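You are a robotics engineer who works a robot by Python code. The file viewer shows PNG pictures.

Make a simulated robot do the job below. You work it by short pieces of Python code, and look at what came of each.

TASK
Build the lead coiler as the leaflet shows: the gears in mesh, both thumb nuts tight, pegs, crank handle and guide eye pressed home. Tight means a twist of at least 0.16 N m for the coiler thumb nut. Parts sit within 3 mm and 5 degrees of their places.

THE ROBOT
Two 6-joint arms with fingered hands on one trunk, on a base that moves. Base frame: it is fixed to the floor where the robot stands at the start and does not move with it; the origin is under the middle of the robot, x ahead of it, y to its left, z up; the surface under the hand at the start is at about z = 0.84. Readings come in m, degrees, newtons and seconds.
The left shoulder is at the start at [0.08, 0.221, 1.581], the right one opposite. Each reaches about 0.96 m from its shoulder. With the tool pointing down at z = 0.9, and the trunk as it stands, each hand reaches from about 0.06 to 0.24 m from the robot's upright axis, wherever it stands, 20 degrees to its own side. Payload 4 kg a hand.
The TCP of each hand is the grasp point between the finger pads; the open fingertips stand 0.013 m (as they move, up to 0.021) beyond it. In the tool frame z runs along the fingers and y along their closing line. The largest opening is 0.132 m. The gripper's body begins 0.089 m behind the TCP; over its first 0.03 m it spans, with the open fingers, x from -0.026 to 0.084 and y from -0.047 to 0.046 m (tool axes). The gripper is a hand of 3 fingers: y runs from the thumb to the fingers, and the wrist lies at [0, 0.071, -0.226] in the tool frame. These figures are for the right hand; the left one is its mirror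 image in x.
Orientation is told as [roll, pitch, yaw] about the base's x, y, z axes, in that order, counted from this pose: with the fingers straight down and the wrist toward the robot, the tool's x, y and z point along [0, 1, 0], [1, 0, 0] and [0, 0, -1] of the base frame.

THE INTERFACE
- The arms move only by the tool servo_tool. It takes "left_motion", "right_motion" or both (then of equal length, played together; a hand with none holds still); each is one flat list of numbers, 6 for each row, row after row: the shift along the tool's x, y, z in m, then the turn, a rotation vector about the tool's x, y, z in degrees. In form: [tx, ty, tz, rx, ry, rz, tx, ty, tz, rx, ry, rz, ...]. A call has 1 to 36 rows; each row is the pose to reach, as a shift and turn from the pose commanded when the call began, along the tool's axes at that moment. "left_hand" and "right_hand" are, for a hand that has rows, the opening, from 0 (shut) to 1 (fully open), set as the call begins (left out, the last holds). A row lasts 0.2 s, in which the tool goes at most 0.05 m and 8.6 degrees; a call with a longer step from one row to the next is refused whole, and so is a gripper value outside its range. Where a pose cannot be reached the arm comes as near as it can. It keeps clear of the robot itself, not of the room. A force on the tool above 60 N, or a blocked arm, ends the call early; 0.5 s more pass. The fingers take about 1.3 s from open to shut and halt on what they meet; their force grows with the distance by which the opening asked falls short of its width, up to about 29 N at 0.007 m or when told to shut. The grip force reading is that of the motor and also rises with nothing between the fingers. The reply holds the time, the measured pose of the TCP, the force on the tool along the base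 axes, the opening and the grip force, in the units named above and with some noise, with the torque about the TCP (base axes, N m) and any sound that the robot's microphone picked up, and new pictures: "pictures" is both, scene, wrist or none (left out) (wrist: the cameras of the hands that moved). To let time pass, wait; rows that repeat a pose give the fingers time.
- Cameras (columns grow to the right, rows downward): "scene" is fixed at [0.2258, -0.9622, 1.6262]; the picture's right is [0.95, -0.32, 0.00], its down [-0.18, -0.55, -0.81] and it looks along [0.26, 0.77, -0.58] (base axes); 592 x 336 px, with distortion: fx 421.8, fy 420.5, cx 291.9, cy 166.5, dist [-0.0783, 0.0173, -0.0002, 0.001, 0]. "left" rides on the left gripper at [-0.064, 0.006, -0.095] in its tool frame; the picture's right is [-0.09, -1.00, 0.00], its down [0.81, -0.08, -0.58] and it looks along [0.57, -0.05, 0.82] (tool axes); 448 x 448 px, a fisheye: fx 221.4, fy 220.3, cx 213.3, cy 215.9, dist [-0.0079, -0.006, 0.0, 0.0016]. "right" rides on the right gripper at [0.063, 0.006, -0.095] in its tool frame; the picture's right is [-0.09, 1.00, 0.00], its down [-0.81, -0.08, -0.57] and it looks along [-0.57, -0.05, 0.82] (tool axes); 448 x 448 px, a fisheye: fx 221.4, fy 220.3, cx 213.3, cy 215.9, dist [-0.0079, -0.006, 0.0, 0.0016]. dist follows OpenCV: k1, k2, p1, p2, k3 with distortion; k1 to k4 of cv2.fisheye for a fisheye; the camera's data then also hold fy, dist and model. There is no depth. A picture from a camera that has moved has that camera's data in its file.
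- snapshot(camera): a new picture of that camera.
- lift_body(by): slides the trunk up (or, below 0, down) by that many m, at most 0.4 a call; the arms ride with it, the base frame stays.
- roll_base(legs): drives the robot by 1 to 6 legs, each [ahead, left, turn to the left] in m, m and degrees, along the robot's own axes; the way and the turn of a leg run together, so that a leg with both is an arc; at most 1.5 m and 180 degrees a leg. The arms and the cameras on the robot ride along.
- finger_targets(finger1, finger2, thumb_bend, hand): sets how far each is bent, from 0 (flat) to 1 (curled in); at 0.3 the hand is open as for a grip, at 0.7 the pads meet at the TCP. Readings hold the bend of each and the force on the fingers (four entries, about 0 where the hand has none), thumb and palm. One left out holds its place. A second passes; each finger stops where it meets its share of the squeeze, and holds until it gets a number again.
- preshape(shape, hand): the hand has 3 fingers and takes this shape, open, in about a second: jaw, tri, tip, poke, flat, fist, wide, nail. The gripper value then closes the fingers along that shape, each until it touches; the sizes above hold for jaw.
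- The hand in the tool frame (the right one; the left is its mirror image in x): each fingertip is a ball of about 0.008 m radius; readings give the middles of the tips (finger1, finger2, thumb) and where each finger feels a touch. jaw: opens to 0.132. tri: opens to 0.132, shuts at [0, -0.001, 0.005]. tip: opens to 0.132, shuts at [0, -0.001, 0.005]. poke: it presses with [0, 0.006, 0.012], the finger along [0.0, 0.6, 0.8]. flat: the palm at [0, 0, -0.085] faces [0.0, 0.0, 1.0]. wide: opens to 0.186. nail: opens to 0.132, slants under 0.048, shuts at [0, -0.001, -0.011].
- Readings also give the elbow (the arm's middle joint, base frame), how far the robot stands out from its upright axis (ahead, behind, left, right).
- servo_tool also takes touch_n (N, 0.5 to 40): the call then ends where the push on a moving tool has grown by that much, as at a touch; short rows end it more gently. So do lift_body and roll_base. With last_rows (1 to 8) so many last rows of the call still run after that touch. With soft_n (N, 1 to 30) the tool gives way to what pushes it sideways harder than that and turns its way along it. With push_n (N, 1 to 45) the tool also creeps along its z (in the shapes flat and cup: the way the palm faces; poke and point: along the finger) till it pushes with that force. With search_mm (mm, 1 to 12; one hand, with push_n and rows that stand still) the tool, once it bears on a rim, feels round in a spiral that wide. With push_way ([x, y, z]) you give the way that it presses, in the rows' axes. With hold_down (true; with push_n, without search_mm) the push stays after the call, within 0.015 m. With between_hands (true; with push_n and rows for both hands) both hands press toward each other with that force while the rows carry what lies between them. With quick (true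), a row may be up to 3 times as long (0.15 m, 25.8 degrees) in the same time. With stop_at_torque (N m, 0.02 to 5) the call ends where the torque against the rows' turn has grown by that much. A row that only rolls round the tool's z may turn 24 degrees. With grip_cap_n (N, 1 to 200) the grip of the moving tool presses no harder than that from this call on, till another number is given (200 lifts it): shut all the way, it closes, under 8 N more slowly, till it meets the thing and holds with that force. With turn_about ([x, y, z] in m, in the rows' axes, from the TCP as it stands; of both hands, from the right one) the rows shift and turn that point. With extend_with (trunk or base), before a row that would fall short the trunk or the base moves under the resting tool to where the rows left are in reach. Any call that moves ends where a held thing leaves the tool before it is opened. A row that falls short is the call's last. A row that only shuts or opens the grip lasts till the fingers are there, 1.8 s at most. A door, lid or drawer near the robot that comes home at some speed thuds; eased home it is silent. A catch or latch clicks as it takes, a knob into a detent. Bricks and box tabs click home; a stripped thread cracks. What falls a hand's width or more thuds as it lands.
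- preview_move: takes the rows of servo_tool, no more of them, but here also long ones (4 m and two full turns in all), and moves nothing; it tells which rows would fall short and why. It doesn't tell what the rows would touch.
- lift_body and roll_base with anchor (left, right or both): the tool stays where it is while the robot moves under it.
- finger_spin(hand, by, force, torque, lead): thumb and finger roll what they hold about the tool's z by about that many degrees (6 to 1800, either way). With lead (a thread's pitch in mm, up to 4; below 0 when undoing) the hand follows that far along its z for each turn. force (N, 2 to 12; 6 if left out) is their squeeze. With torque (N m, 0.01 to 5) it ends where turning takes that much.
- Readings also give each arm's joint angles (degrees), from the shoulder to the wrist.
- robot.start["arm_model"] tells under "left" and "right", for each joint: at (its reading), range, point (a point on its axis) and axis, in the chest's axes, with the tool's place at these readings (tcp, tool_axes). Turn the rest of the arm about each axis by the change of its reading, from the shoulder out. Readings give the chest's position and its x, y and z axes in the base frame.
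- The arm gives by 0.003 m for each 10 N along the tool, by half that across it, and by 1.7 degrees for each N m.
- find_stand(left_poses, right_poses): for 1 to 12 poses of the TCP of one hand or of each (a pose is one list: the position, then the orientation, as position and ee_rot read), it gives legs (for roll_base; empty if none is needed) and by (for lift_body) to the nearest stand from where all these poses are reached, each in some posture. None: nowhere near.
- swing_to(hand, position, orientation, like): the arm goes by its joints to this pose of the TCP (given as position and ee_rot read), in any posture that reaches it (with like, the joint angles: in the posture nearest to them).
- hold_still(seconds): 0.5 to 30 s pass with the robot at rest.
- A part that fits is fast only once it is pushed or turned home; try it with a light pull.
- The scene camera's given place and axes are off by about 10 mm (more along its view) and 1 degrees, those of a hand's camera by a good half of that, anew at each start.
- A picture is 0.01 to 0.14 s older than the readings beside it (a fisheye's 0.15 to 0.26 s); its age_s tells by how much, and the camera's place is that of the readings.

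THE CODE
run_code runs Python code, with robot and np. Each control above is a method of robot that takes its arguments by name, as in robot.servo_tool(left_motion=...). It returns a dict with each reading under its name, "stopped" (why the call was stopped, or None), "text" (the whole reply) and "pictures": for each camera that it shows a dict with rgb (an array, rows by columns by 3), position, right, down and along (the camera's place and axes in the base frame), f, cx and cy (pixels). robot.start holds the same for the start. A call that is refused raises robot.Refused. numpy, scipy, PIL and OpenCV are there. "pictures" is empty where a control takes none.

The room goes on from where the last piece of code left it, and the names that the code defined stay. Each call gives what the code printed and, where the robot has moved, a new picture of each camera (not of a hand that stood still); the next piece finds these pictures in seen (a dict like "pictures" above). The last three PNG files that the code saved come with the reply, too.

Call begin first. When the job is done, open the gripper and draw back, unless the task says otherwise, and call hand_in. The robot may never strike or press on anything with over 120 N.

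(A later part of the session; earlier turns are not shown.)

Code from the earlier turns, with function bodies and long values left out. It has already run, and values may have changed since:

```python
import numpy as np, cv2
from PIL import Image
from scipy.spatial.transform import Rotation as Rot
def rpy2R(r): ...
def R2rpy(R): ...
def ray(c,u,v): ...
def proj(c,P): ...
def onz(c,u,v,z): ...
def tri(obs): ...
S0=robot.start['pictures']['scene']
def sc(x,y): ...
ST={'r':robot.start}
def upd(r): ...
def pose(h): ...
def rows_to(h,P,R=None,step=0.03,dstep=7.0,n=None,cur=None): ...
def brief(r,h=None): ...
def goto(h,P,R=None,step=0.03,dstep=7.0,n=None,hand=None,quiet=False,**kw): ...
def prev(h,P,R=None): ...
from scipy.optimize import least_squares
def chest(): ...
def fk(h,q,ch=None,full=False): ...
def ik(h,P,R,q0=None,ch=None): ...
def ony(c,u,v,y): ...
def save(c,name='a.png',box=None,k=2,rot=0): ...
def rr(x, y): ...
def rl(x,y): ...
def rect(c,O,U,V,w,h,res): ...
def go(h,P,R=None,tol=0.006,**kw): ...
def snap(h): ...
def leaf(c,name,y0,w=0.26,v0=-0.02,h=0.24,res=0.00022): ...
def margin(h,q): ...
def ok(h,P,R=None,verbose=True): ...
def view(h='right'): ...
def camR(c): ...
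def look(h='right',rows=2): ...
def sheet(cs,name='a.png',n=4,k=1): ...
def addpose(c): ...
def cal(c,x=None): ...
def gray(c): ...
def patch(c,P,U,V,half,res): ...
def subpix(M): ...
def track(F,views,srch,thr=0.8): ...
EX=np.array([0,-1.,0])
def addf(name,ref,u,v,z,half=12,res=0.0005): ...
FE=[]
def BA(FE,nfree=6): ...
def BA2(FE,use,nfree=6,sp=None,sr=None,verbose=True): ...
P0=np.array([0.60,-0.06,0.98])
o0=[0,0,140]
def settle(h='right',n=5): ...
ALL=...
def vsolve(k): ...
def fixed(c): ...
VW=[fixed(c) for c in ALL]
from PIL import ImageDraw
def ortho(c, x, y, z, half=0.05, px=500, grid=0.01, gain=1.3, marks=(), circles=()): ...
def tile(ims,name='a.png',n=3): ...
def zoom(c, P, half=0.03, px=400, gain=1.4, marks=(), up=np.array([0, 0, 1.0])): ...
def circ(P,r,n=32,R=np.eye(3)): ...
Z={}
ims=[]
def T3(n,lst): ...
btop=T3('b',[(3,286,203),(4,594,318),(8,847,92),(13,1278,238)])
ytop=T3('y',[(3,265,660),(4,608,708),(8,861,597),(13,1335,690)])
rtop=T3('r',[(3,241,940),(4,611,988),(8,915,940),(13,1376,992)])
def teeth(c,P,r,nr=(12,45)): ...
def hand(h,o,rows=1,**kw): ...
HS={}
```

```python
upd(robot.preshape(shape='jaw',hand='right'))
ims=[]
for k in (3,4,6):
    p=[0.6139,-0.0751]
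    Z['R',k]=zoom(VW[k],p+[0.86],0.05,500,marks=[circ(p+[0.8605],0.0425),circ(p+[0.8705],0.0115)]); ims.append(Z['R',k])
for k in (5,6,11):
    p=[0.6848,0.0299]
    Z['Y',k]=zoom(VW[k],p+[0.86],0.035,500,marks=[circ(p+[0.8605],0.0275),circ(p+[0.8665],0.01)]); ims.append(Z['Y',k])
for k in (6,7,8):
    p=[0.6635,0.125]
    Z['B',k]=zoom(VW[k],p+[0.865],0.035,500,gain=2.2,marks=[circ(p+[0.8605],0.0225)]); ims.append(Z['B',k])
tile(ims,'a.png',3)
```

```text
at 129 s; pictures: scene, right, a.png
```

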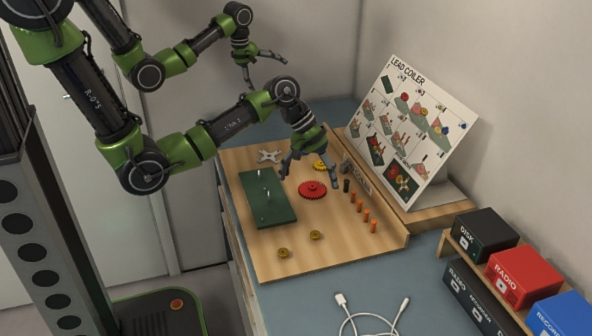

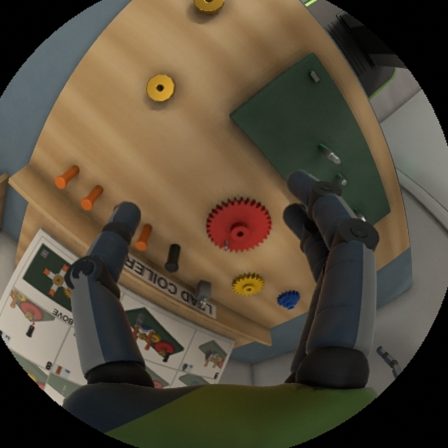

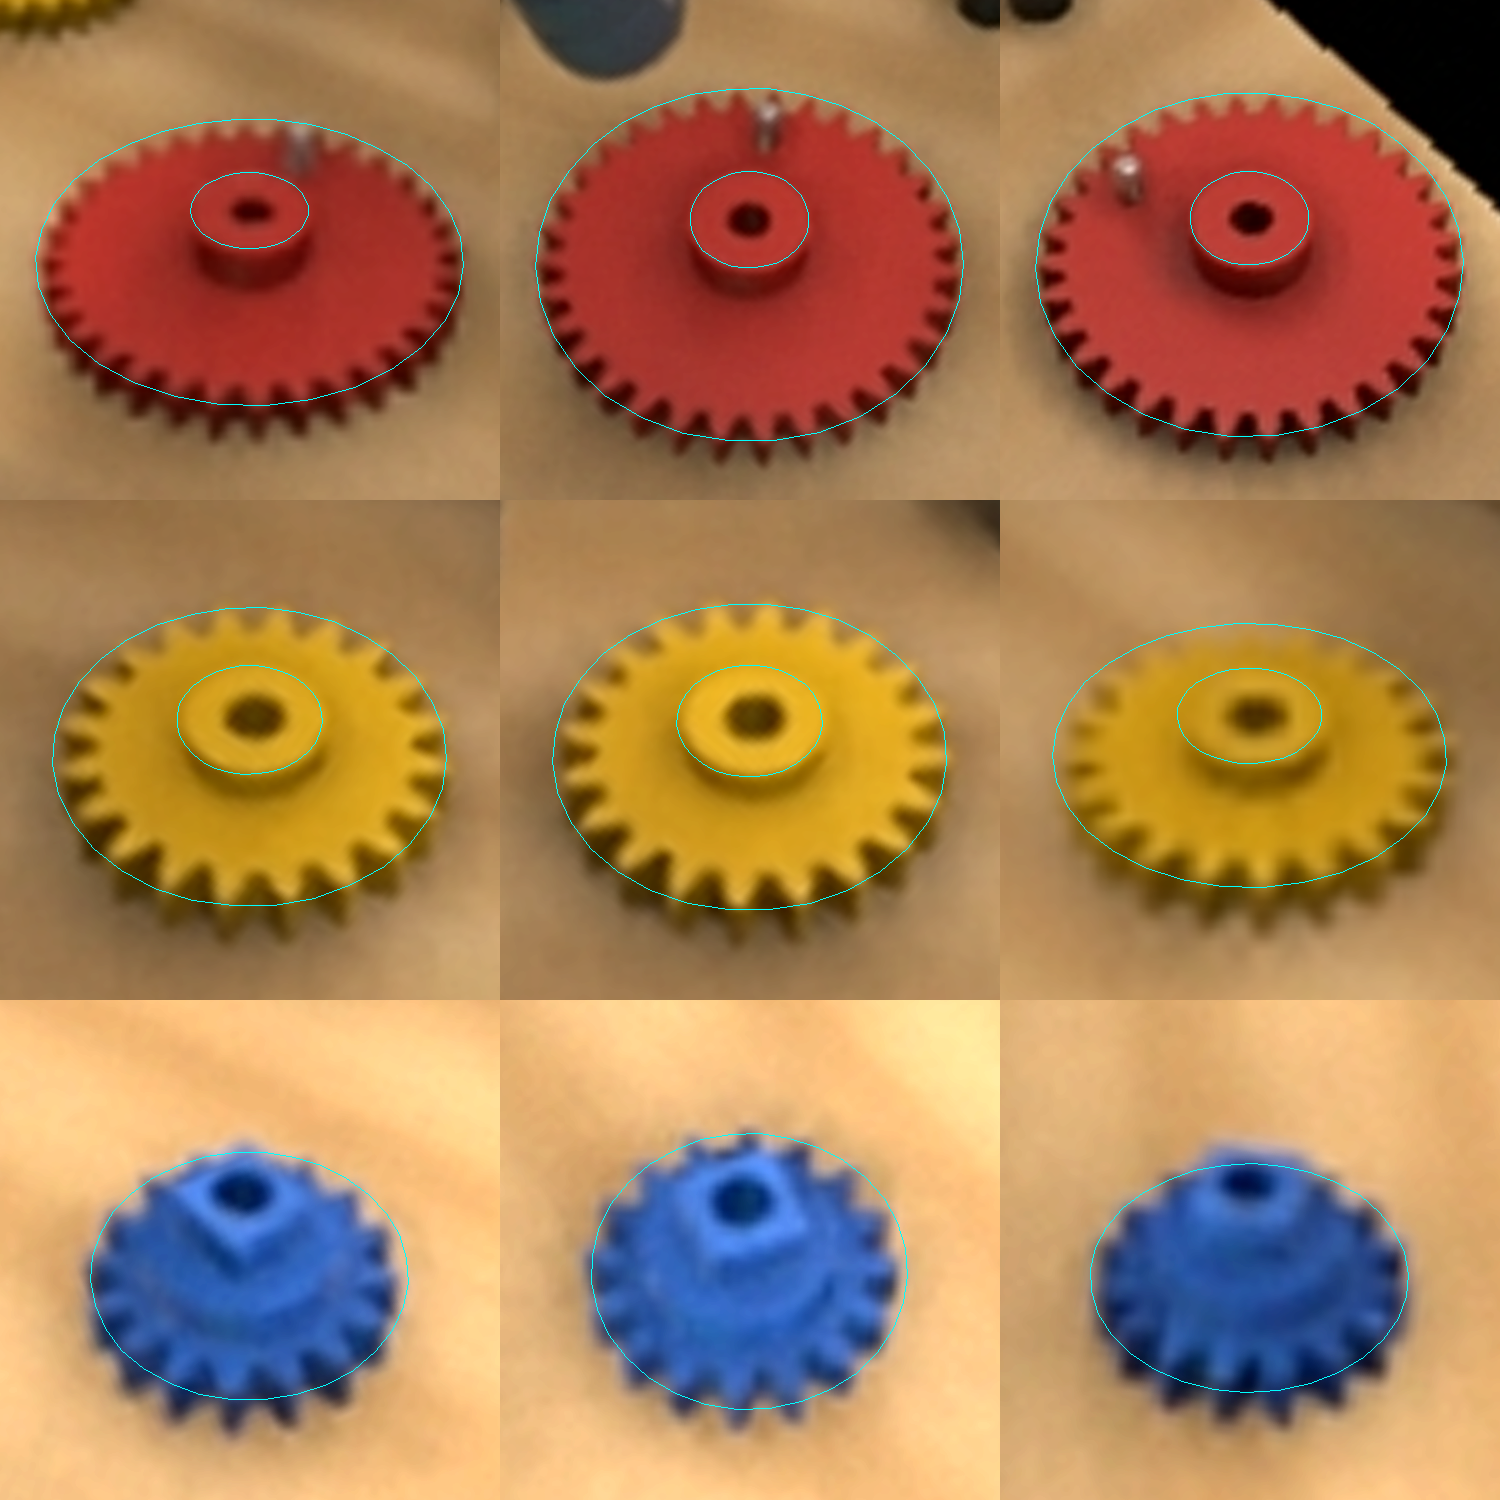

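```python
CMD={}
def resync(h='right'):
    p,R=pose(h); CMD[h]=dict(p=p,R=R,n=1)
def blend(h):
    # running mean of reading against commanded pose (free air only)
    p,R=pose(h); C=CMD[h]; C['n']=min(C['n']+1,8); g=1/C['n']
    C['p']=C['p']+g*(p-C['p']); C['R']=Rot.from_rotvec(g*Rot.from_matrix(R@C['R'].T).as_rotvec()).as_matrix()@C['R']
def mv(h,P,R=None,step=0.03,dstep=7.0,n=None,hand=None,quiet=True,free=True,tol=0.006,hold=0,check=False,**kw):
    C=CMD[h]; P=np.asarray(P,float)
    if R is None: R=C['R']
    R=np.asarray(R,float)
    if R.shape==(3,): R=rpy2R(R)
    rows=rows_to(h,P,R,step,dstep,n,cur=(C['p'],C['R'])); rows+=rows[-6:]*hold
    if check:
        t=robot.preview_move(**{h+'_motion':rows})['text']
        if 'every row is in reach' not in t: raise RuntimeError(t)
    a={h+'_motion':rows}
    if hand is not None: a[h+'_hand']=hand
    r=upd(robot.servo_tool(**a,**kw))
    if not quiet: brief(r,h)
    e=np.linalg.norm(np.array(r[h+'_position'])-P)
    if r['stopped'] or 'push_n' in kw or 'soft_n' in kw: resync(h)
    elif e>tol: resync(h); print(r['text']); raise RuntimeError('fell short %.4f'%e)
    else:
        C['p']=P;C['R']=R
        if free: blend(h)
    if r['stopped'] and not ('touch_n' in kw or 'stop_at_torque' in kw or 'push_n' in kw): print(r['text']); raise RuntimeError(r['stopped'])
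    return r
hand('right',1.0); resync('right'); resync('left')
mv('right',P0,o0)
n0=len(ALL)
for d in ([0.03,0,0],[-0.03,0,0],[0,0.03,0],[0,-0.03,0],[0,0,0.03],[0,0,-0.02],[0.001,0,0],[0,0.001,0]):
    mv('right',P0+d,o0,free=False); r=mv('right',P0,o0,free=False)
    ALL.append(look('right',2))
views=[cal(c) for c in ALL]
for F in FE: F['obs']=track(F,views,6,0.8)
def vsolve(k):
    ob=[(F['P'],o[1:]) for F in FE for o in F['obs'] if o[0]==k and len(F['obs'])>=3]
    P=np.array([a for a,b in ob]);uv=np.array([b for a,b in ob])
    def f(e):
        c=dict(ALL[k]);c['tp']=c['tp']+e[:3]/1000; c['tR']=Rot.from_rotvec(np.radians(e[3:])).as_matrix()@c['tR']
        return (proj(cal(c),P)-uv).ravel()
    return least_squares(f,np.zeros(6),loss='soft_l1',f_scale=0.2).x
for k in range(n0,len(ALL)):
    e=vsolve(k); c=ALL[k]
    print(k,'read',np.round((c['tp']-P0)*1000,2),np.round(R2rpy(c['tR']),2),'true',np.round((c['tp']-P0)*1000+e[:3],2),np.round(R2rpy(Rot.from_rotvec(np.radians(e[3:])).as_matrix()@c['tR']),2))
```

```text
33 read [1.8 0.  0.5] [ -0.16  -0.06 139.92] true [ 1.85  0.58 -0.09] [ -0.13  -0.12 139.85]
34 read [0.5 0.5 0.3] [ -0.12  -0.09 139.9 ] true [ 0.58  0.42 -1.35] [ -0.14  -0.1  139.86]
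35 read [-0.9  1.9 -0.9] [ -0.13  -0.14 139.85] true [-0.87  1.23 -1.67] [ -0.17  -0.11 139.87]
36 read [ 0.3  0.3 -0.8] [ -0.13  -0.14 139.85] true [-0.63  0.47 -1.07] [ -0.15  -0.13 139.85]
37 read [ 0.1  0.5 -1.1] [ -0.1   -0.08 139.78] true [ 1.65  0.8  -0.56] [ -0.14  -0.11 139.84]
38 read [-0.7  0.7 -0.6] [ -0.07  -0.1  139.9 ] true [ 0.95  0.76 -1.23] [ -0.14  -0.14 139.86]
39 read [ 1.  1. -1.] [ -0.17   0.01 139.77] true [ 1.69  0.65 -1.03] [ -0.15  -0.11 139.86]
40 read [ 0.3  0.4 -0.7] [ -0.08  -0.17 139.9 ] true [ 0.96  0.34 -1.15] [ -0.16  -0.13 139.87]
at 147 s; pictures: scene, right
```

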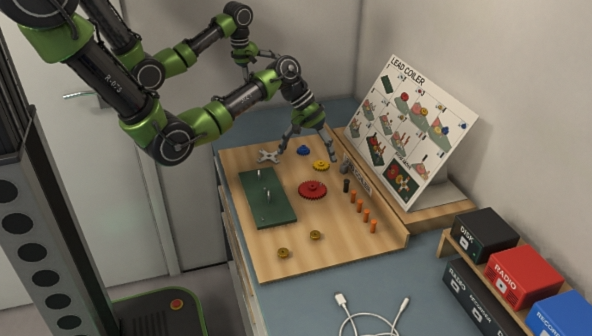

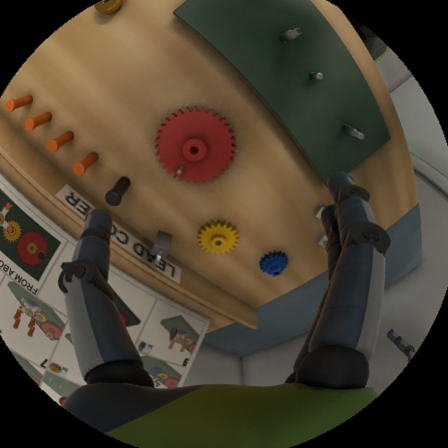

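```python
def yc(r):
    a=r+0.008; return (a-np.sqrt(a*a-0.012**2)-0.001)/2
def tcp_for(xy,z,yaw,off):
    R=rpy2R([0,0,yaw]); p=np.array([xy[0],xy[1],z])-R@np.array([off[0],off[1],0]); return p
def totool(c,P): return c['tR'].T@(np.asarray(P)-c['tp'])
def tipsW(c):
    return [c['tp']+c['tR']@np.array(t) for t in c['r'][c['h']+'_fingertips']]
RED=np.array([0.6139,-0.0751])
mv('right',tcp_for(RED,0.93,100,(0,yc(.012))),[0,0,100],hand=0.33,check=True)
mv('right',tcp_for(RED,0.89,100,(0,yc(.012))),[0,0,100],check=True,quiet=False)
c=look(); v=cal(c)
tile([ortho(v,*RED,0.8705,0.05,600,circles=[(*RED,0.012)]+[(t[0],t[1],0.008) for t in tipsW(c)])],'a.png')
```

```text
right t 150.3 pos [0.6144, -0.0745, 0.8877] rot [0.0, -0.1, 100.1] F [-0.6, -0.5, -0.8] T [0.0, 0.03, 0.02] w 0.0431 ff 0.0 stop: None
at 151 s; pictures: scene, right, a.png
```

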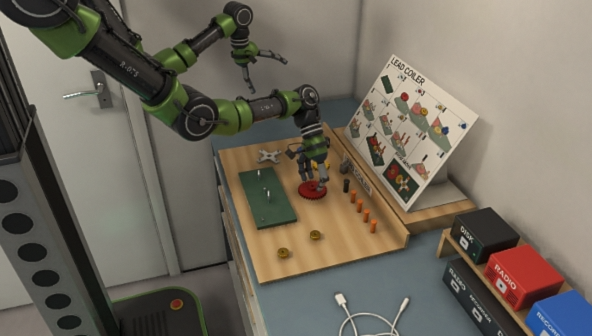

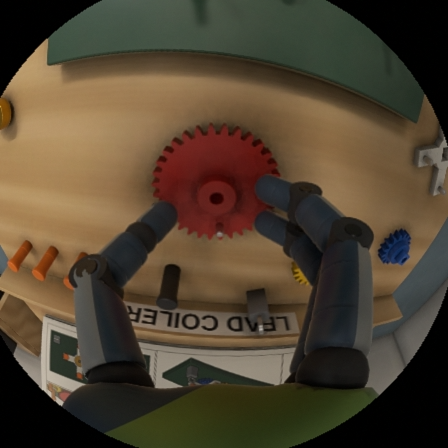

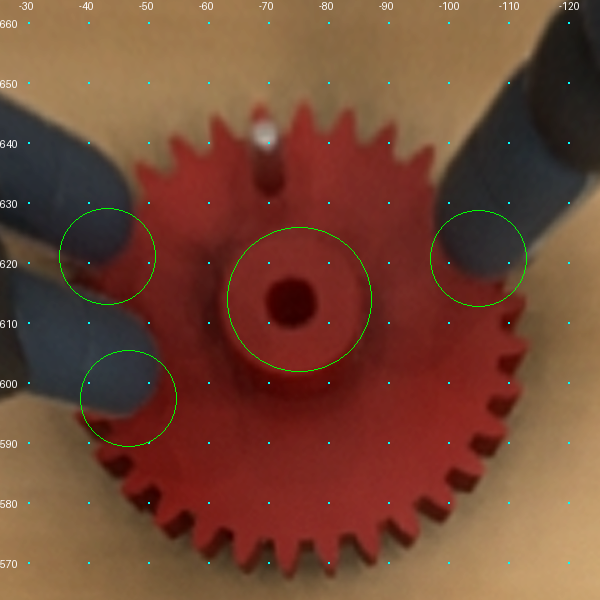

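```python
def ball(c,P,r=0.008):
    d=P-c['position'];d/=np.linalg.norm(d);U=np.cross(d,[0,0,1.]);U/=np.linalg.norm(U);V=np.cross(d,U)
    return circ(P,r,R=np.array([U,V,d]).T)
tile([zoom(v,c['tp'],0.05,900,gain=2,marks=[ball(v,t) for t in tipsW(c)])],'a.png')
p=CMD['right']['p']+[0,0.001,0]
r=mv('right',[p[0],p[1],0.868],step=0.002,touch_n=2,quiet=False); print(r['text'])
```

```text
right t 152.9 pos [0.615, -0.0747, 0.8769] rot [0.0, -0.1, 100.1] F [-0.3, 0.3, 0.3] T [-0.01, 0.0, -0.01] w 0.0432 ff 0.1 stop: stopped in row 8 (right hand): the force on the tool changed by as much as was asked; the commanded pose now lies on the row's line, as far along as the tool got
clock: 152.9
left_position: [0.6189, 0.3601, 1.038]
left_ee_rot: [0.1, -39.9, 0.2]
left_force: [0.0, 0.1, 0.1]
left_wrist_torque: [0.0, 0.02, -0.01]
left_width: 0.1316
left_finger_force: 0.0
left_shape: jaw
left_bend: [0.3, 0.3, 0.3]
left_finger forces: [0.1, 0.0, 0.0, 0.1, 0.0, 0.0]
left_fingertips: [[-0.0125, 0.0738, 0.0057], [0.0117, 0.0738, 0.0048], [0.0004, -0.0751, 0.0039]]
left_joint angles: [17.3, 15.8, 0.0, 98.6, 0.0, -114.3, -17.1]
left_elbow: [0.2114, 0.2637, 1.1482]
right_position: [0.615, -0.0747, 0.8769]
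right_ee_rot: [0.0, -0.1, 100.1]
right_force: [-0.3, 0.3, 0.3]
right_wrist_torque: [-0.01, 0.0, -0.01]
right_width: 0.0432
right_finger_force: 0.1
right_shape: jaw
right_bend: [0.57, 0.57, 0.57]
right_finger forces: [0.0, 0.0, 0.0, 0.1, 0.1, 0.0]
right_fingertips: [[0.0123, 0.0301, 0.0052], [-0.0121, 0.0298, 0.0052], [-0.0008, -0.0311, 0.0045]]
right_joint angles: [-22.4, 32.2, 0.0, 47.3, -38.8, -89.4, -73.8]
right_elbow: [0.2919, -0.128, 1.2026]
right joints allow a turn about the tool's z of: [30.0, -90.0]
trunk travel left (down, up): [-0.754, 0.086]
robot x, y, heading: [0.0015, -0.0024, -0.1]
stands out: [0.691, 0.29, 0.409, 0.313]
chest position: [0.0047, 0.0011, 1.5011]
chest axes: [[1.0, 0.0, -0.0031], [0.0, 1.0, -0.0009], [0.0031, 0.0009, 1.0]]
stopped in row 8 (right hand): the force on the tool changed by as much as was asked; the commanded pose now lies on the row's line, as far along as the tool got
at 153 s; pictures: scene, right, a.png
```

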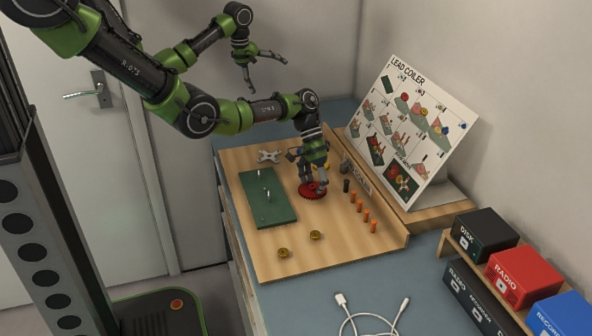

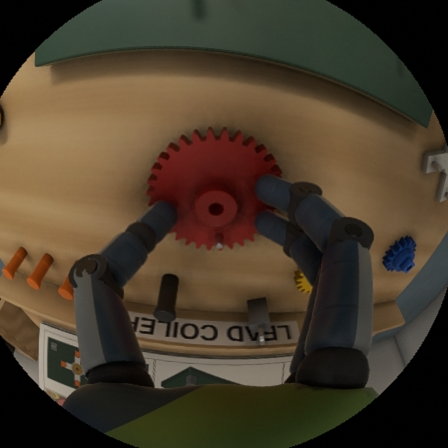

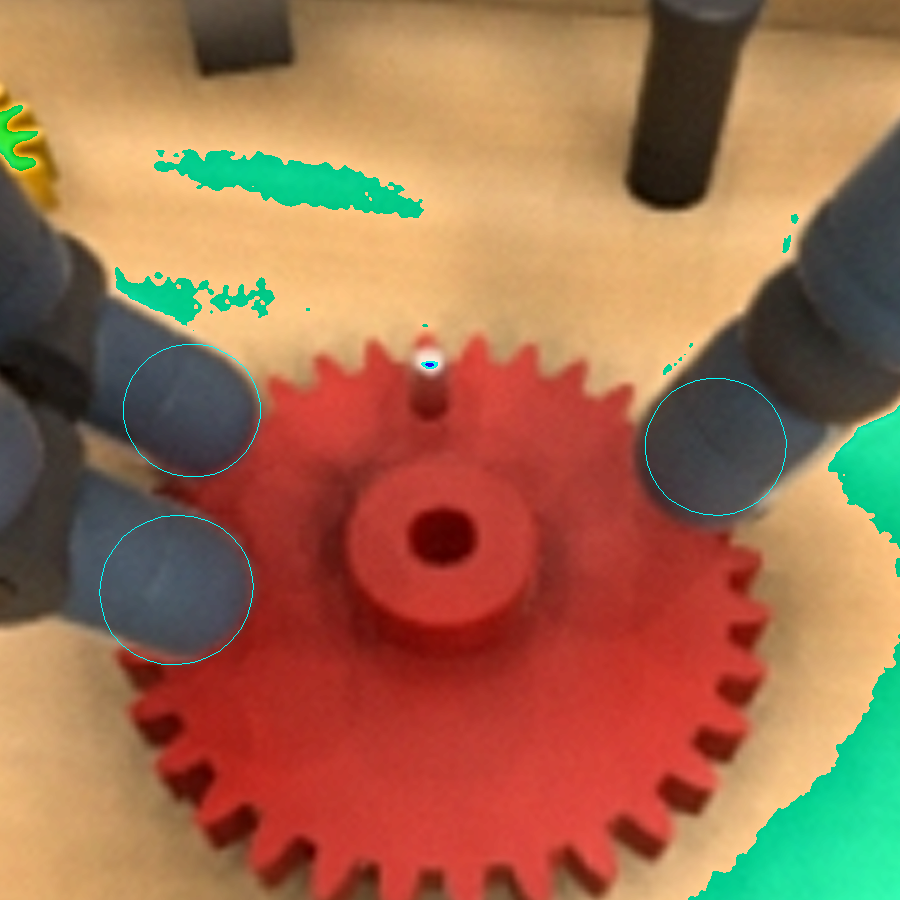

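```python
_zoom=zoom
def zoom(c,P,half=0.03,px=400,gain=1.4,**k): return _zoom(c,P,half,px,float(gain),**k)
def resync(h='right',rot=False):
    p,R=pose(h)
    if h in CMD and not rot and np.linalg.norm(Rot.from_matrix(R@CMD[h]['R'].T).as_rotvec(degrees=True))<0.7: R=CMD[h]['R']
    CMD[h]=dict(p=p,R=R,n=1)
def rel(h,d,rows=1,hold=3,rot=None,**kw):
    C=CMD[h]; R=C['R'] if rot is None else Rot.from_rotvec(np.radians(rot)).as_matrix()@C['R']
    return mv(h,C['p']+np.asarray(d,float),R,n=rows,hold=hold,free=False,**kw)
def st(r=None,h='right'):
    r=r or ST['r']
    print('t',r['clock'],'p',r[h+'_position'],'rot',r[h+'_ee_rot'],'Fm',r.get(h+'_mean force',r[h+'_force']),'T',r[h+'_wrist_torque'],'w',r[h+'_width'],'g',r[h+'_finger_force'],'ff',r[h+'_finger forces'],r['stopped'] or '', r.get('sound',''))
for i in range(8):
    r=rel('right',[0,0,-0.0006]); st(r)
    if r['right_mean force'][2]>2: break
print(CMD['right']['p'])
```

```text
t 153.8 p [0.6151, -0.0755, 0.8768] rot [0.0, -0.1, 100.1] Fm [-0.82, -0.14, 1.97] T [-0.02, 0.01, -0.03] w 0.0432 g 0.1 ff [0.7, 0.0, 0.0, 0.0, 1.5, 0.0]  
t 155.0 p [0.6152, -0.0752, 0.8764] rot [0.0, -0.1, 100.2] Fm [-0.6, -0.09, 1.51] T [0.04, 0.04, 0.01] w 0.0445 g 0.1 ff [1.9, 0.1, 0.0, 0.0, 0.1, 0.1]  
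t 155.9 p [0.6152, -0.0756, 0.8766] rot [-0.1, 0.0, 100.2] Fm [0.2, 0.02, 2.67] T [0.0, -0.01, 0.0] w 0.0433 g 0.0 ff [1.1, 0.1, 0.0, 0.1, 1.5, 0.0]  
[ 0.615  -0.0747  0.8751]
at 156 s; pictures: scene
```

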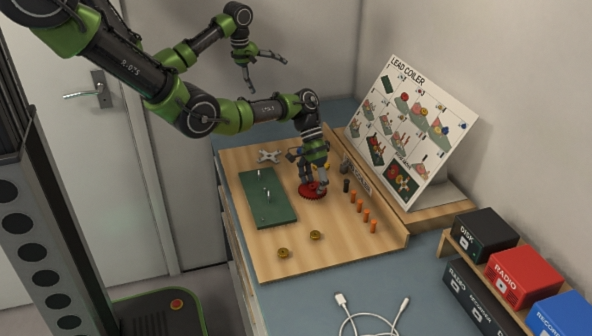

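```python
c=look(); v=cal(c); print(c['tp']); CT=c
tile([ortho(v,*RED,z,0.05,600,circles=[(*RED,r_)]) for z,r_ in ((0.8605,0.0425),(0.8637,0.0425))]+[ortho(v,*RED,z,0.05,600,circles=[(*RED,0.012),(*RED,0.004)]) for z in (0.8705,0.8737)],'a.png',2)
tile([zoom(v,c['tp'],0.05,900,gain=2,marks=[ball(v,t) for t in tipsW(c)])],'b.png')
```

```text
[ 0.6151 -0.0756  0.8766]
at 156 s; pictures: scene, a.png, b.png
```

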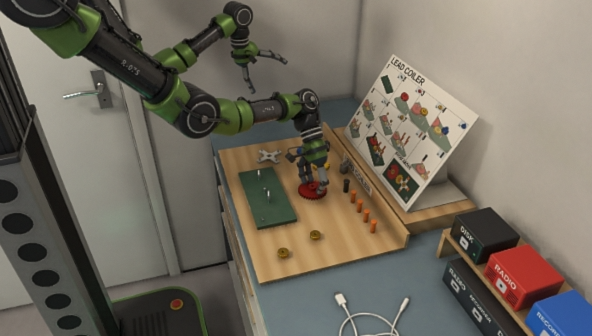

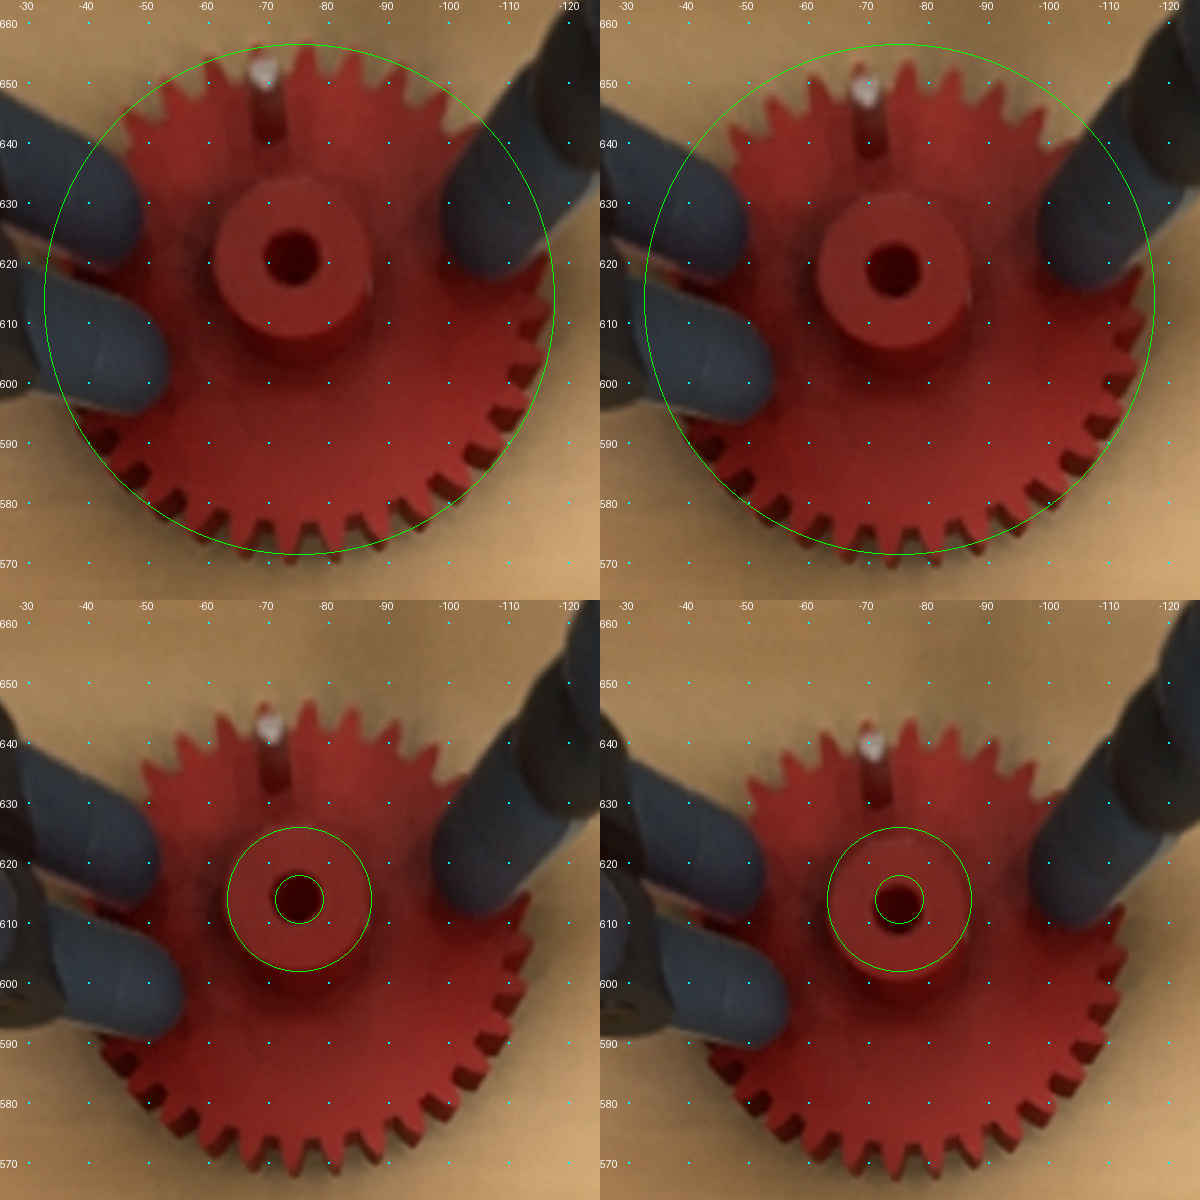

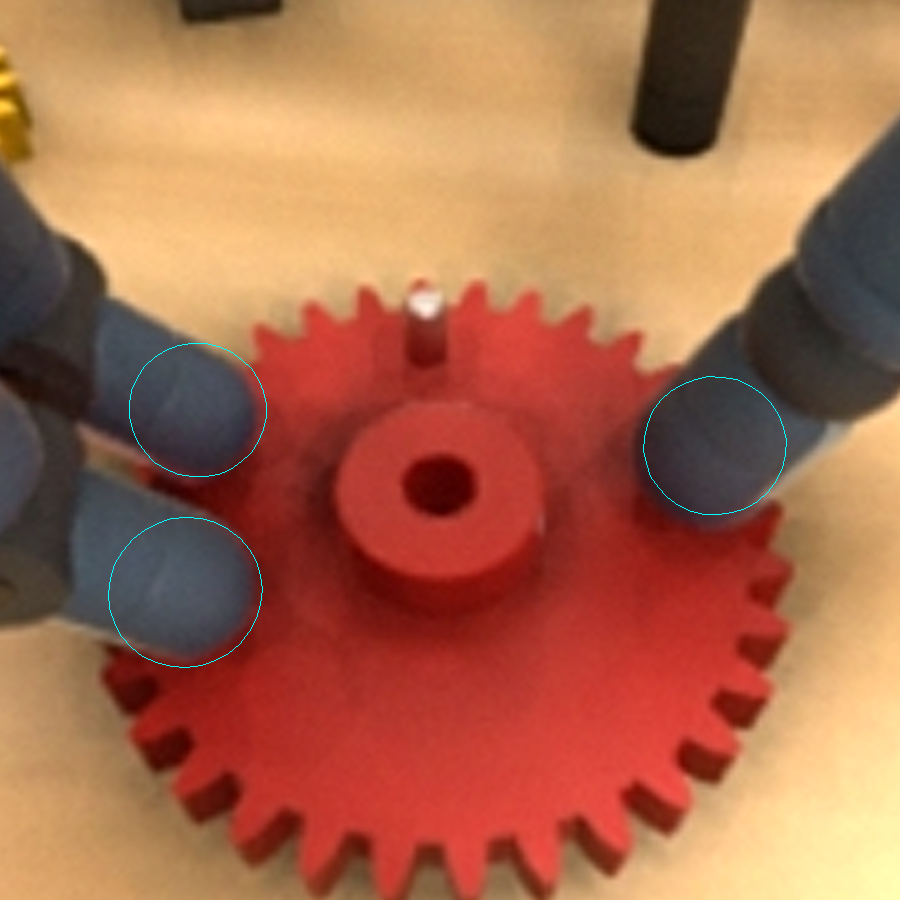

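```python
r=rel('right',[0,0,0.002]); st(r)
r=hand('right',0.0,grip_cap_n=18); st(r)
c=look(); st(); print(ST['r']['right_fingertips']); v=cal(c)
tile([zoom(v,c['tp'],0.05,700,gain=2,marks=[ball(v,t) for t in tipsW(c)]),ortho(v,*RED,0.8605,0.05,700,circles=[(*RED,0.0425)])],'a.png')
```

```text
t 157.5 p [0.6146, -0.0758, 0.8768] rot [0.0, 0.0, 100.2] Fm [-0.05, 0.12, 0.47] T [0.01, 0.02, 0.02] w 0.0445 g 0.0 ff [0.3, 0.1, 0.0, 0.0, 0.0, 0.1]  
t 158.4 p [0.6148, -0.0758, 0.877] rot [0.0, 0.0, 100.2] Fm [-0.22, -0.49, 0.28] T [-0.01, 0.01, 0.01] w 0.0269 g 0.0 ff [0.0, 0.1, 0.1, 0.1, 0.4, 0.0]  
t 159.6 p [0.6148, -0.0759, 0.8768] rot [0.0, 0.0, 100.2] Fm [0.07, 0.15, 1.21] T [0.02, 0.04, 0.01] w 0.0159 g 12.3 ff [7.0, 4.1, 0.0, 0.1, 10.1, 0.0]  
[[0.0124, 0.0165, 0.0049], [-0.0115, 0.0142, 0.0053], [0.0001, -0.0155, 0.0031]]
at 160 s; pictures: scene, right, a.png
```

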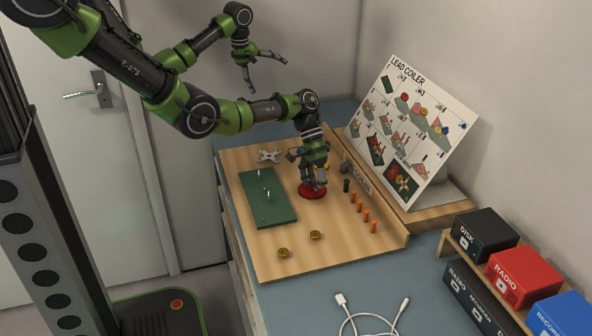

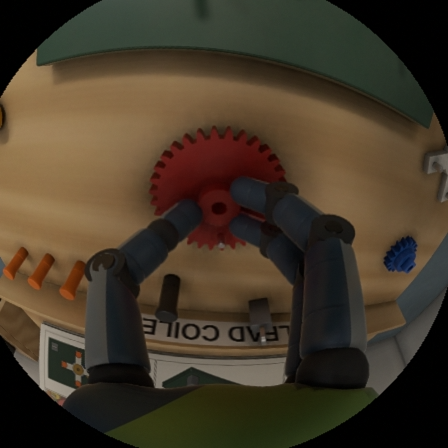

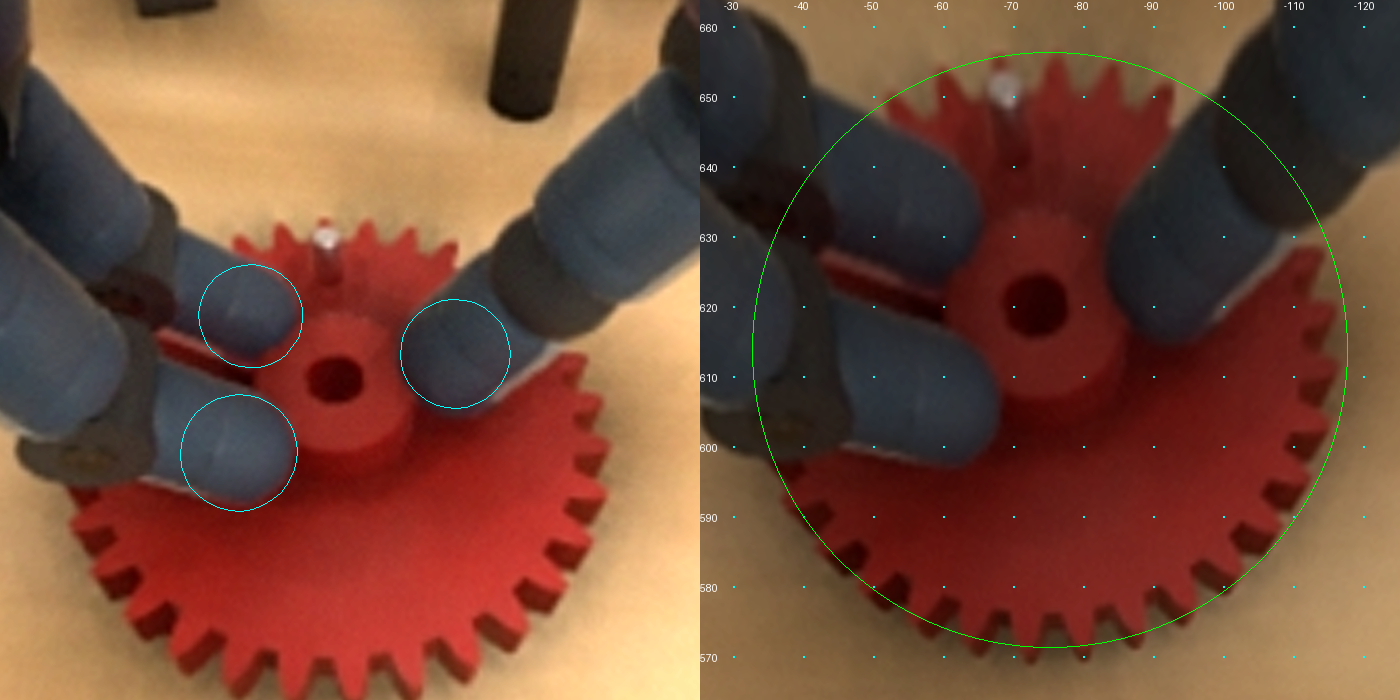

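```python
r=rel('right',[0,0,0],hold=3); st(r); print(r['right_fingertips'])
cA=look()
r=rel('right',[0,0,0.012],rows=4); st(r); print(r['right_fingertips'])
c=look(); v=cal(c)
tile([zoom(cal(cA),cA['tp'],0.06,700,gain=2),zoom(v,c['tp'],0.06,700,gain=2)],'a.png')
```

```text
t 160.5 p [0.6147, -0.0758, 0.8768] rot [0.0, 0.0, 100.2] Fm [-0.05, 0.28, -0.14] T [0.01, 0.01, 0.01] w 0.0161 g 13.4 ff [7.9, 4.8, 0.1, 0.0, 10.1, 0.0]  
[[0.0124, 0.0165, 0.0049], [-0.0124, 0.0129, 0.0039], [0.0001, -0.0155, 0.0031]]
t 163.0 p [0.6157, -0.0762, 0.8886] rot [0.0, 0.0, 100.2] Fm [0.26, 0.12, -0.54] T [0.0, 0.01, -0.02] w 0.014 g 17.8 ff [7.7, 4.5, 0.1, 0.0, 11.4, 0.0]  
[[0.0114, 0.0129, 0.0038], [-0.0116, 0.0071, 0.0031], [0.0002, -0.0109, 0.0024]]
at 164 s; pictures: scene, right, a.png
```

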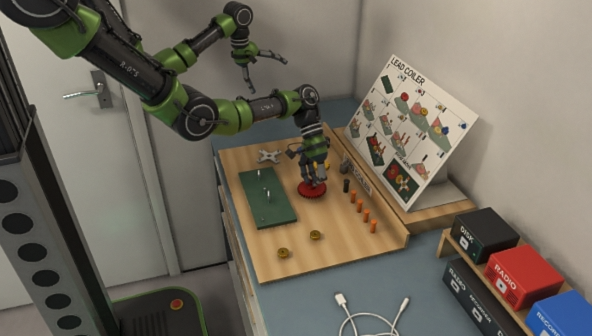

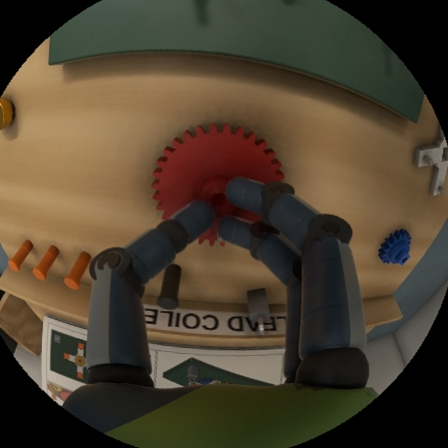

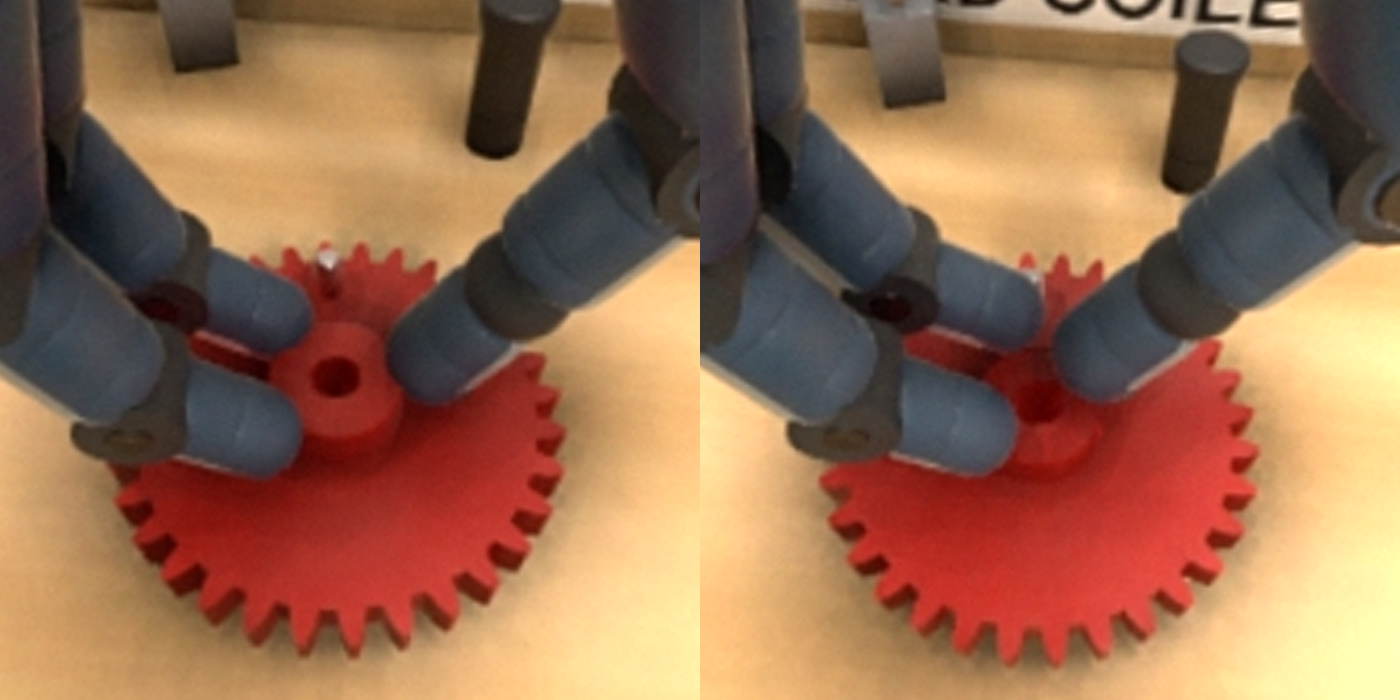

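```python
print(ST['r']['text'])
tile([ortho(v,*RED,z,0.05,600,gain=2.,circles=[(*RED,0.0425)]) for z in (0.8605,0.866)],'a.png')
s_=robot.snapshot(camera='scene')['pictures']['scene']
a=Image.fromarray(s_['rgb']).crop((280,150,350,210)).resize((700,600),Image.BICUBIC); b=Image.fromarray(S0['rgb']).crop((280,150,350,210)).resize((700,600),Image.BICUBIC)
tile([a,b],'b.png')
```

```text
clock: 163.5
left_position: [0.6186, 0.3601, 1.0381]
left_ee_rot: [0.0, -39.9, 0.2]
left_force: [0.3, -0.1, 0.2]
left_mean force: [-0.01, -0.5, 0.12]
left_wrist_torque: [-0.02, -0.04, 0.02]
left_width: 0.1316
left_finger_force: 0.1
left_shape: jaw
left_bend: [0.3, 0.3, 0.3]
left_finger forces: [0.0, 0.0, 0.0, 0.0, 0.0, 0.1]
left_fingertips: [[-0.0125, 0.0738, 0.0057], [0.0117, 0.0738, 0.0048], [0.0004, -0.0751, 0.0039]]
left_joint angles: [17.3, 15.8, 0.0, 98.7, 0.0, -114.3, -17.1]
left_elbow: [0.2114, 0.2637, 1.1482]
right_position: [0.6157, -0.0762, 0.8886]
right_ee_rot: [0.0, 0.0, 100.2]
right_force: [0.0, -0.7, -0.4]
right_mean force: [0.14, 0.22, -0.25]
right_wrist_torque: [0.0, -0.01, 0.0]
right_width: 0.0115
right_finger_force: 18.1
right_shape: jaw
right_bend: [0.66, 0.71, 0.67]
right_finger forces: [7.5, 6.8, 0.0, 0.1, 11.2, 0.1]
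right_fingertips: [[0.0122, 0.014, 0.0051], [-0.0116, 0.0071, 0.0031], [-0.0003, -0.0096, 0.0021]]
right_touch: [[0.0088, 0.0117, 0.0131], [-0.0071, 0.0057, 0.0112], [0.0042, -0.0095, 0.0118]]
right_joint angles: [-22.3, 31.4, 0.0, 50.7, -39.0, -91.5, -75.5]
right_elbow: [0.292, -0.1318, 1.1991]
right joints allow a turn about the tool's z of: [40.0, -90.0]
trunk travel left (down, up): [-0.754, 0.086]
robot x, y, heading: [0.0015, -0.0024, -0.1]
stands out: [0.69, 0.29, 0.409, 0.313]
chest position: [0.004, 0.0018, 1.5006]
chest axes: [[1.0, 0.0, -0.0029], [0.0, 1.0, -0.0009], [0.0029, 0.0009, 1.0]]
at 164 s; pictures: a.png, b.png
```

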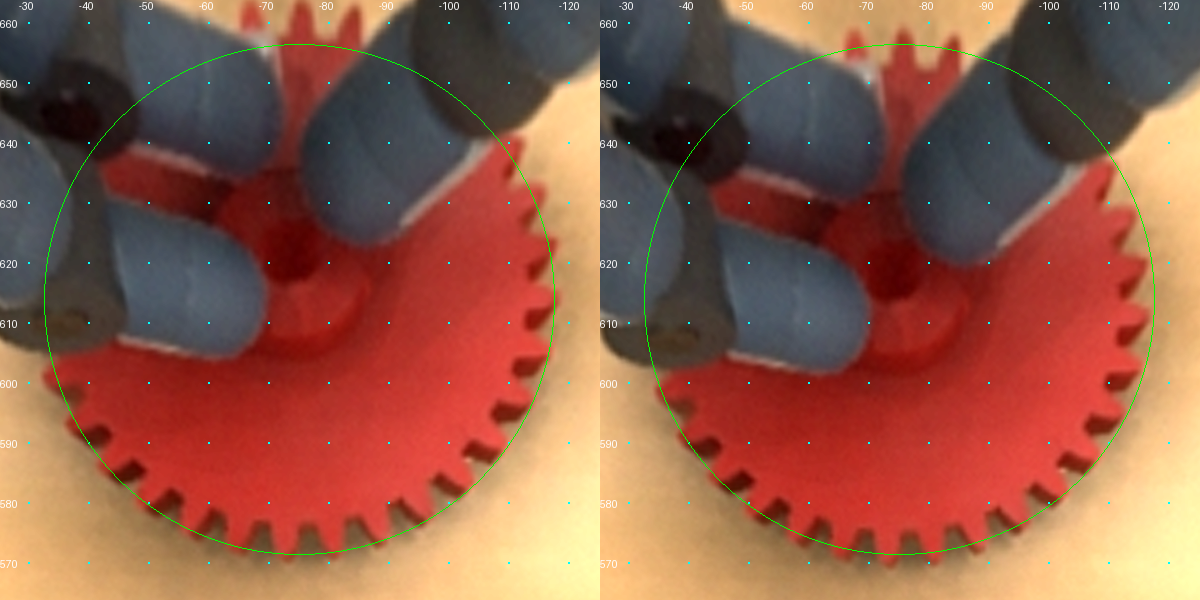

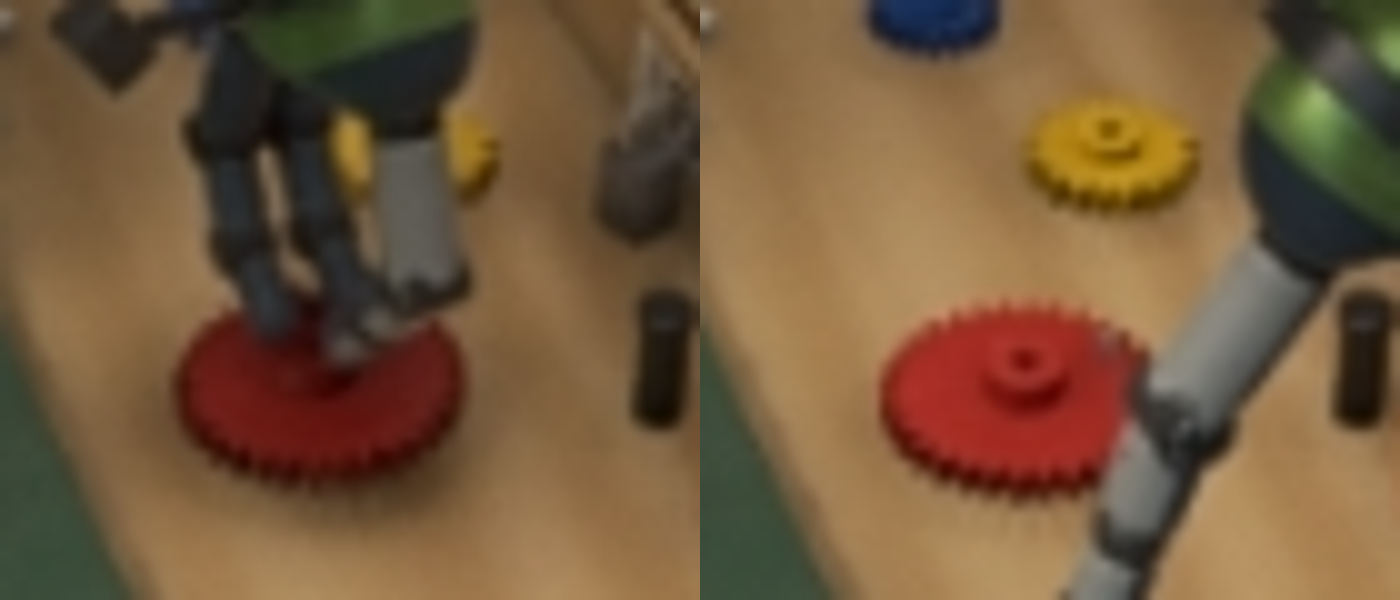

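```python
p=CMD['right']['p']
r=mv('right',[p[0],p[1],0.879],step=0.001,touch_n=2); st(r)
r=hand('right',0.33); st(r)
r=rel('right',[0,0,0.02],rows=3); c=look(); v=cal(c)
tile([ortho(v,*RED,z,0.05,600,gain=1.5,circles=[(*RED,0.0425)]) for z in (0.8605,0.8705)],'a.png')
```

```text
t 165.8 p [0.6143, -0.0747, 0.883] rot [0.0, -0.1, 100.2] Fm [0.1, -0.4, 0.3] T [0.01, 0.03, 0.0] w 0.0113 g 18.3 ff [9.0, 6.1, 0.1, 0.1, 10.6, 0.0] stopped in row 9 (right hand): the force on the tool changed by as much as was asked; the commanded pose now lies on the row's line, as far along as the tool got 
t 166.7 p [0.6144, -0.0747, 0.8833] rot [0.0, 0.0, 100.2] Fm [0.12, 0.28, -0.06] T [0.01, -0.04, -0.02] w 0.0434 g 0.1 ff [0.0, 0.0, 0.0, 0.0, 0.1, 0.0]
at 169 s; pictures: scene, right, a.png
```

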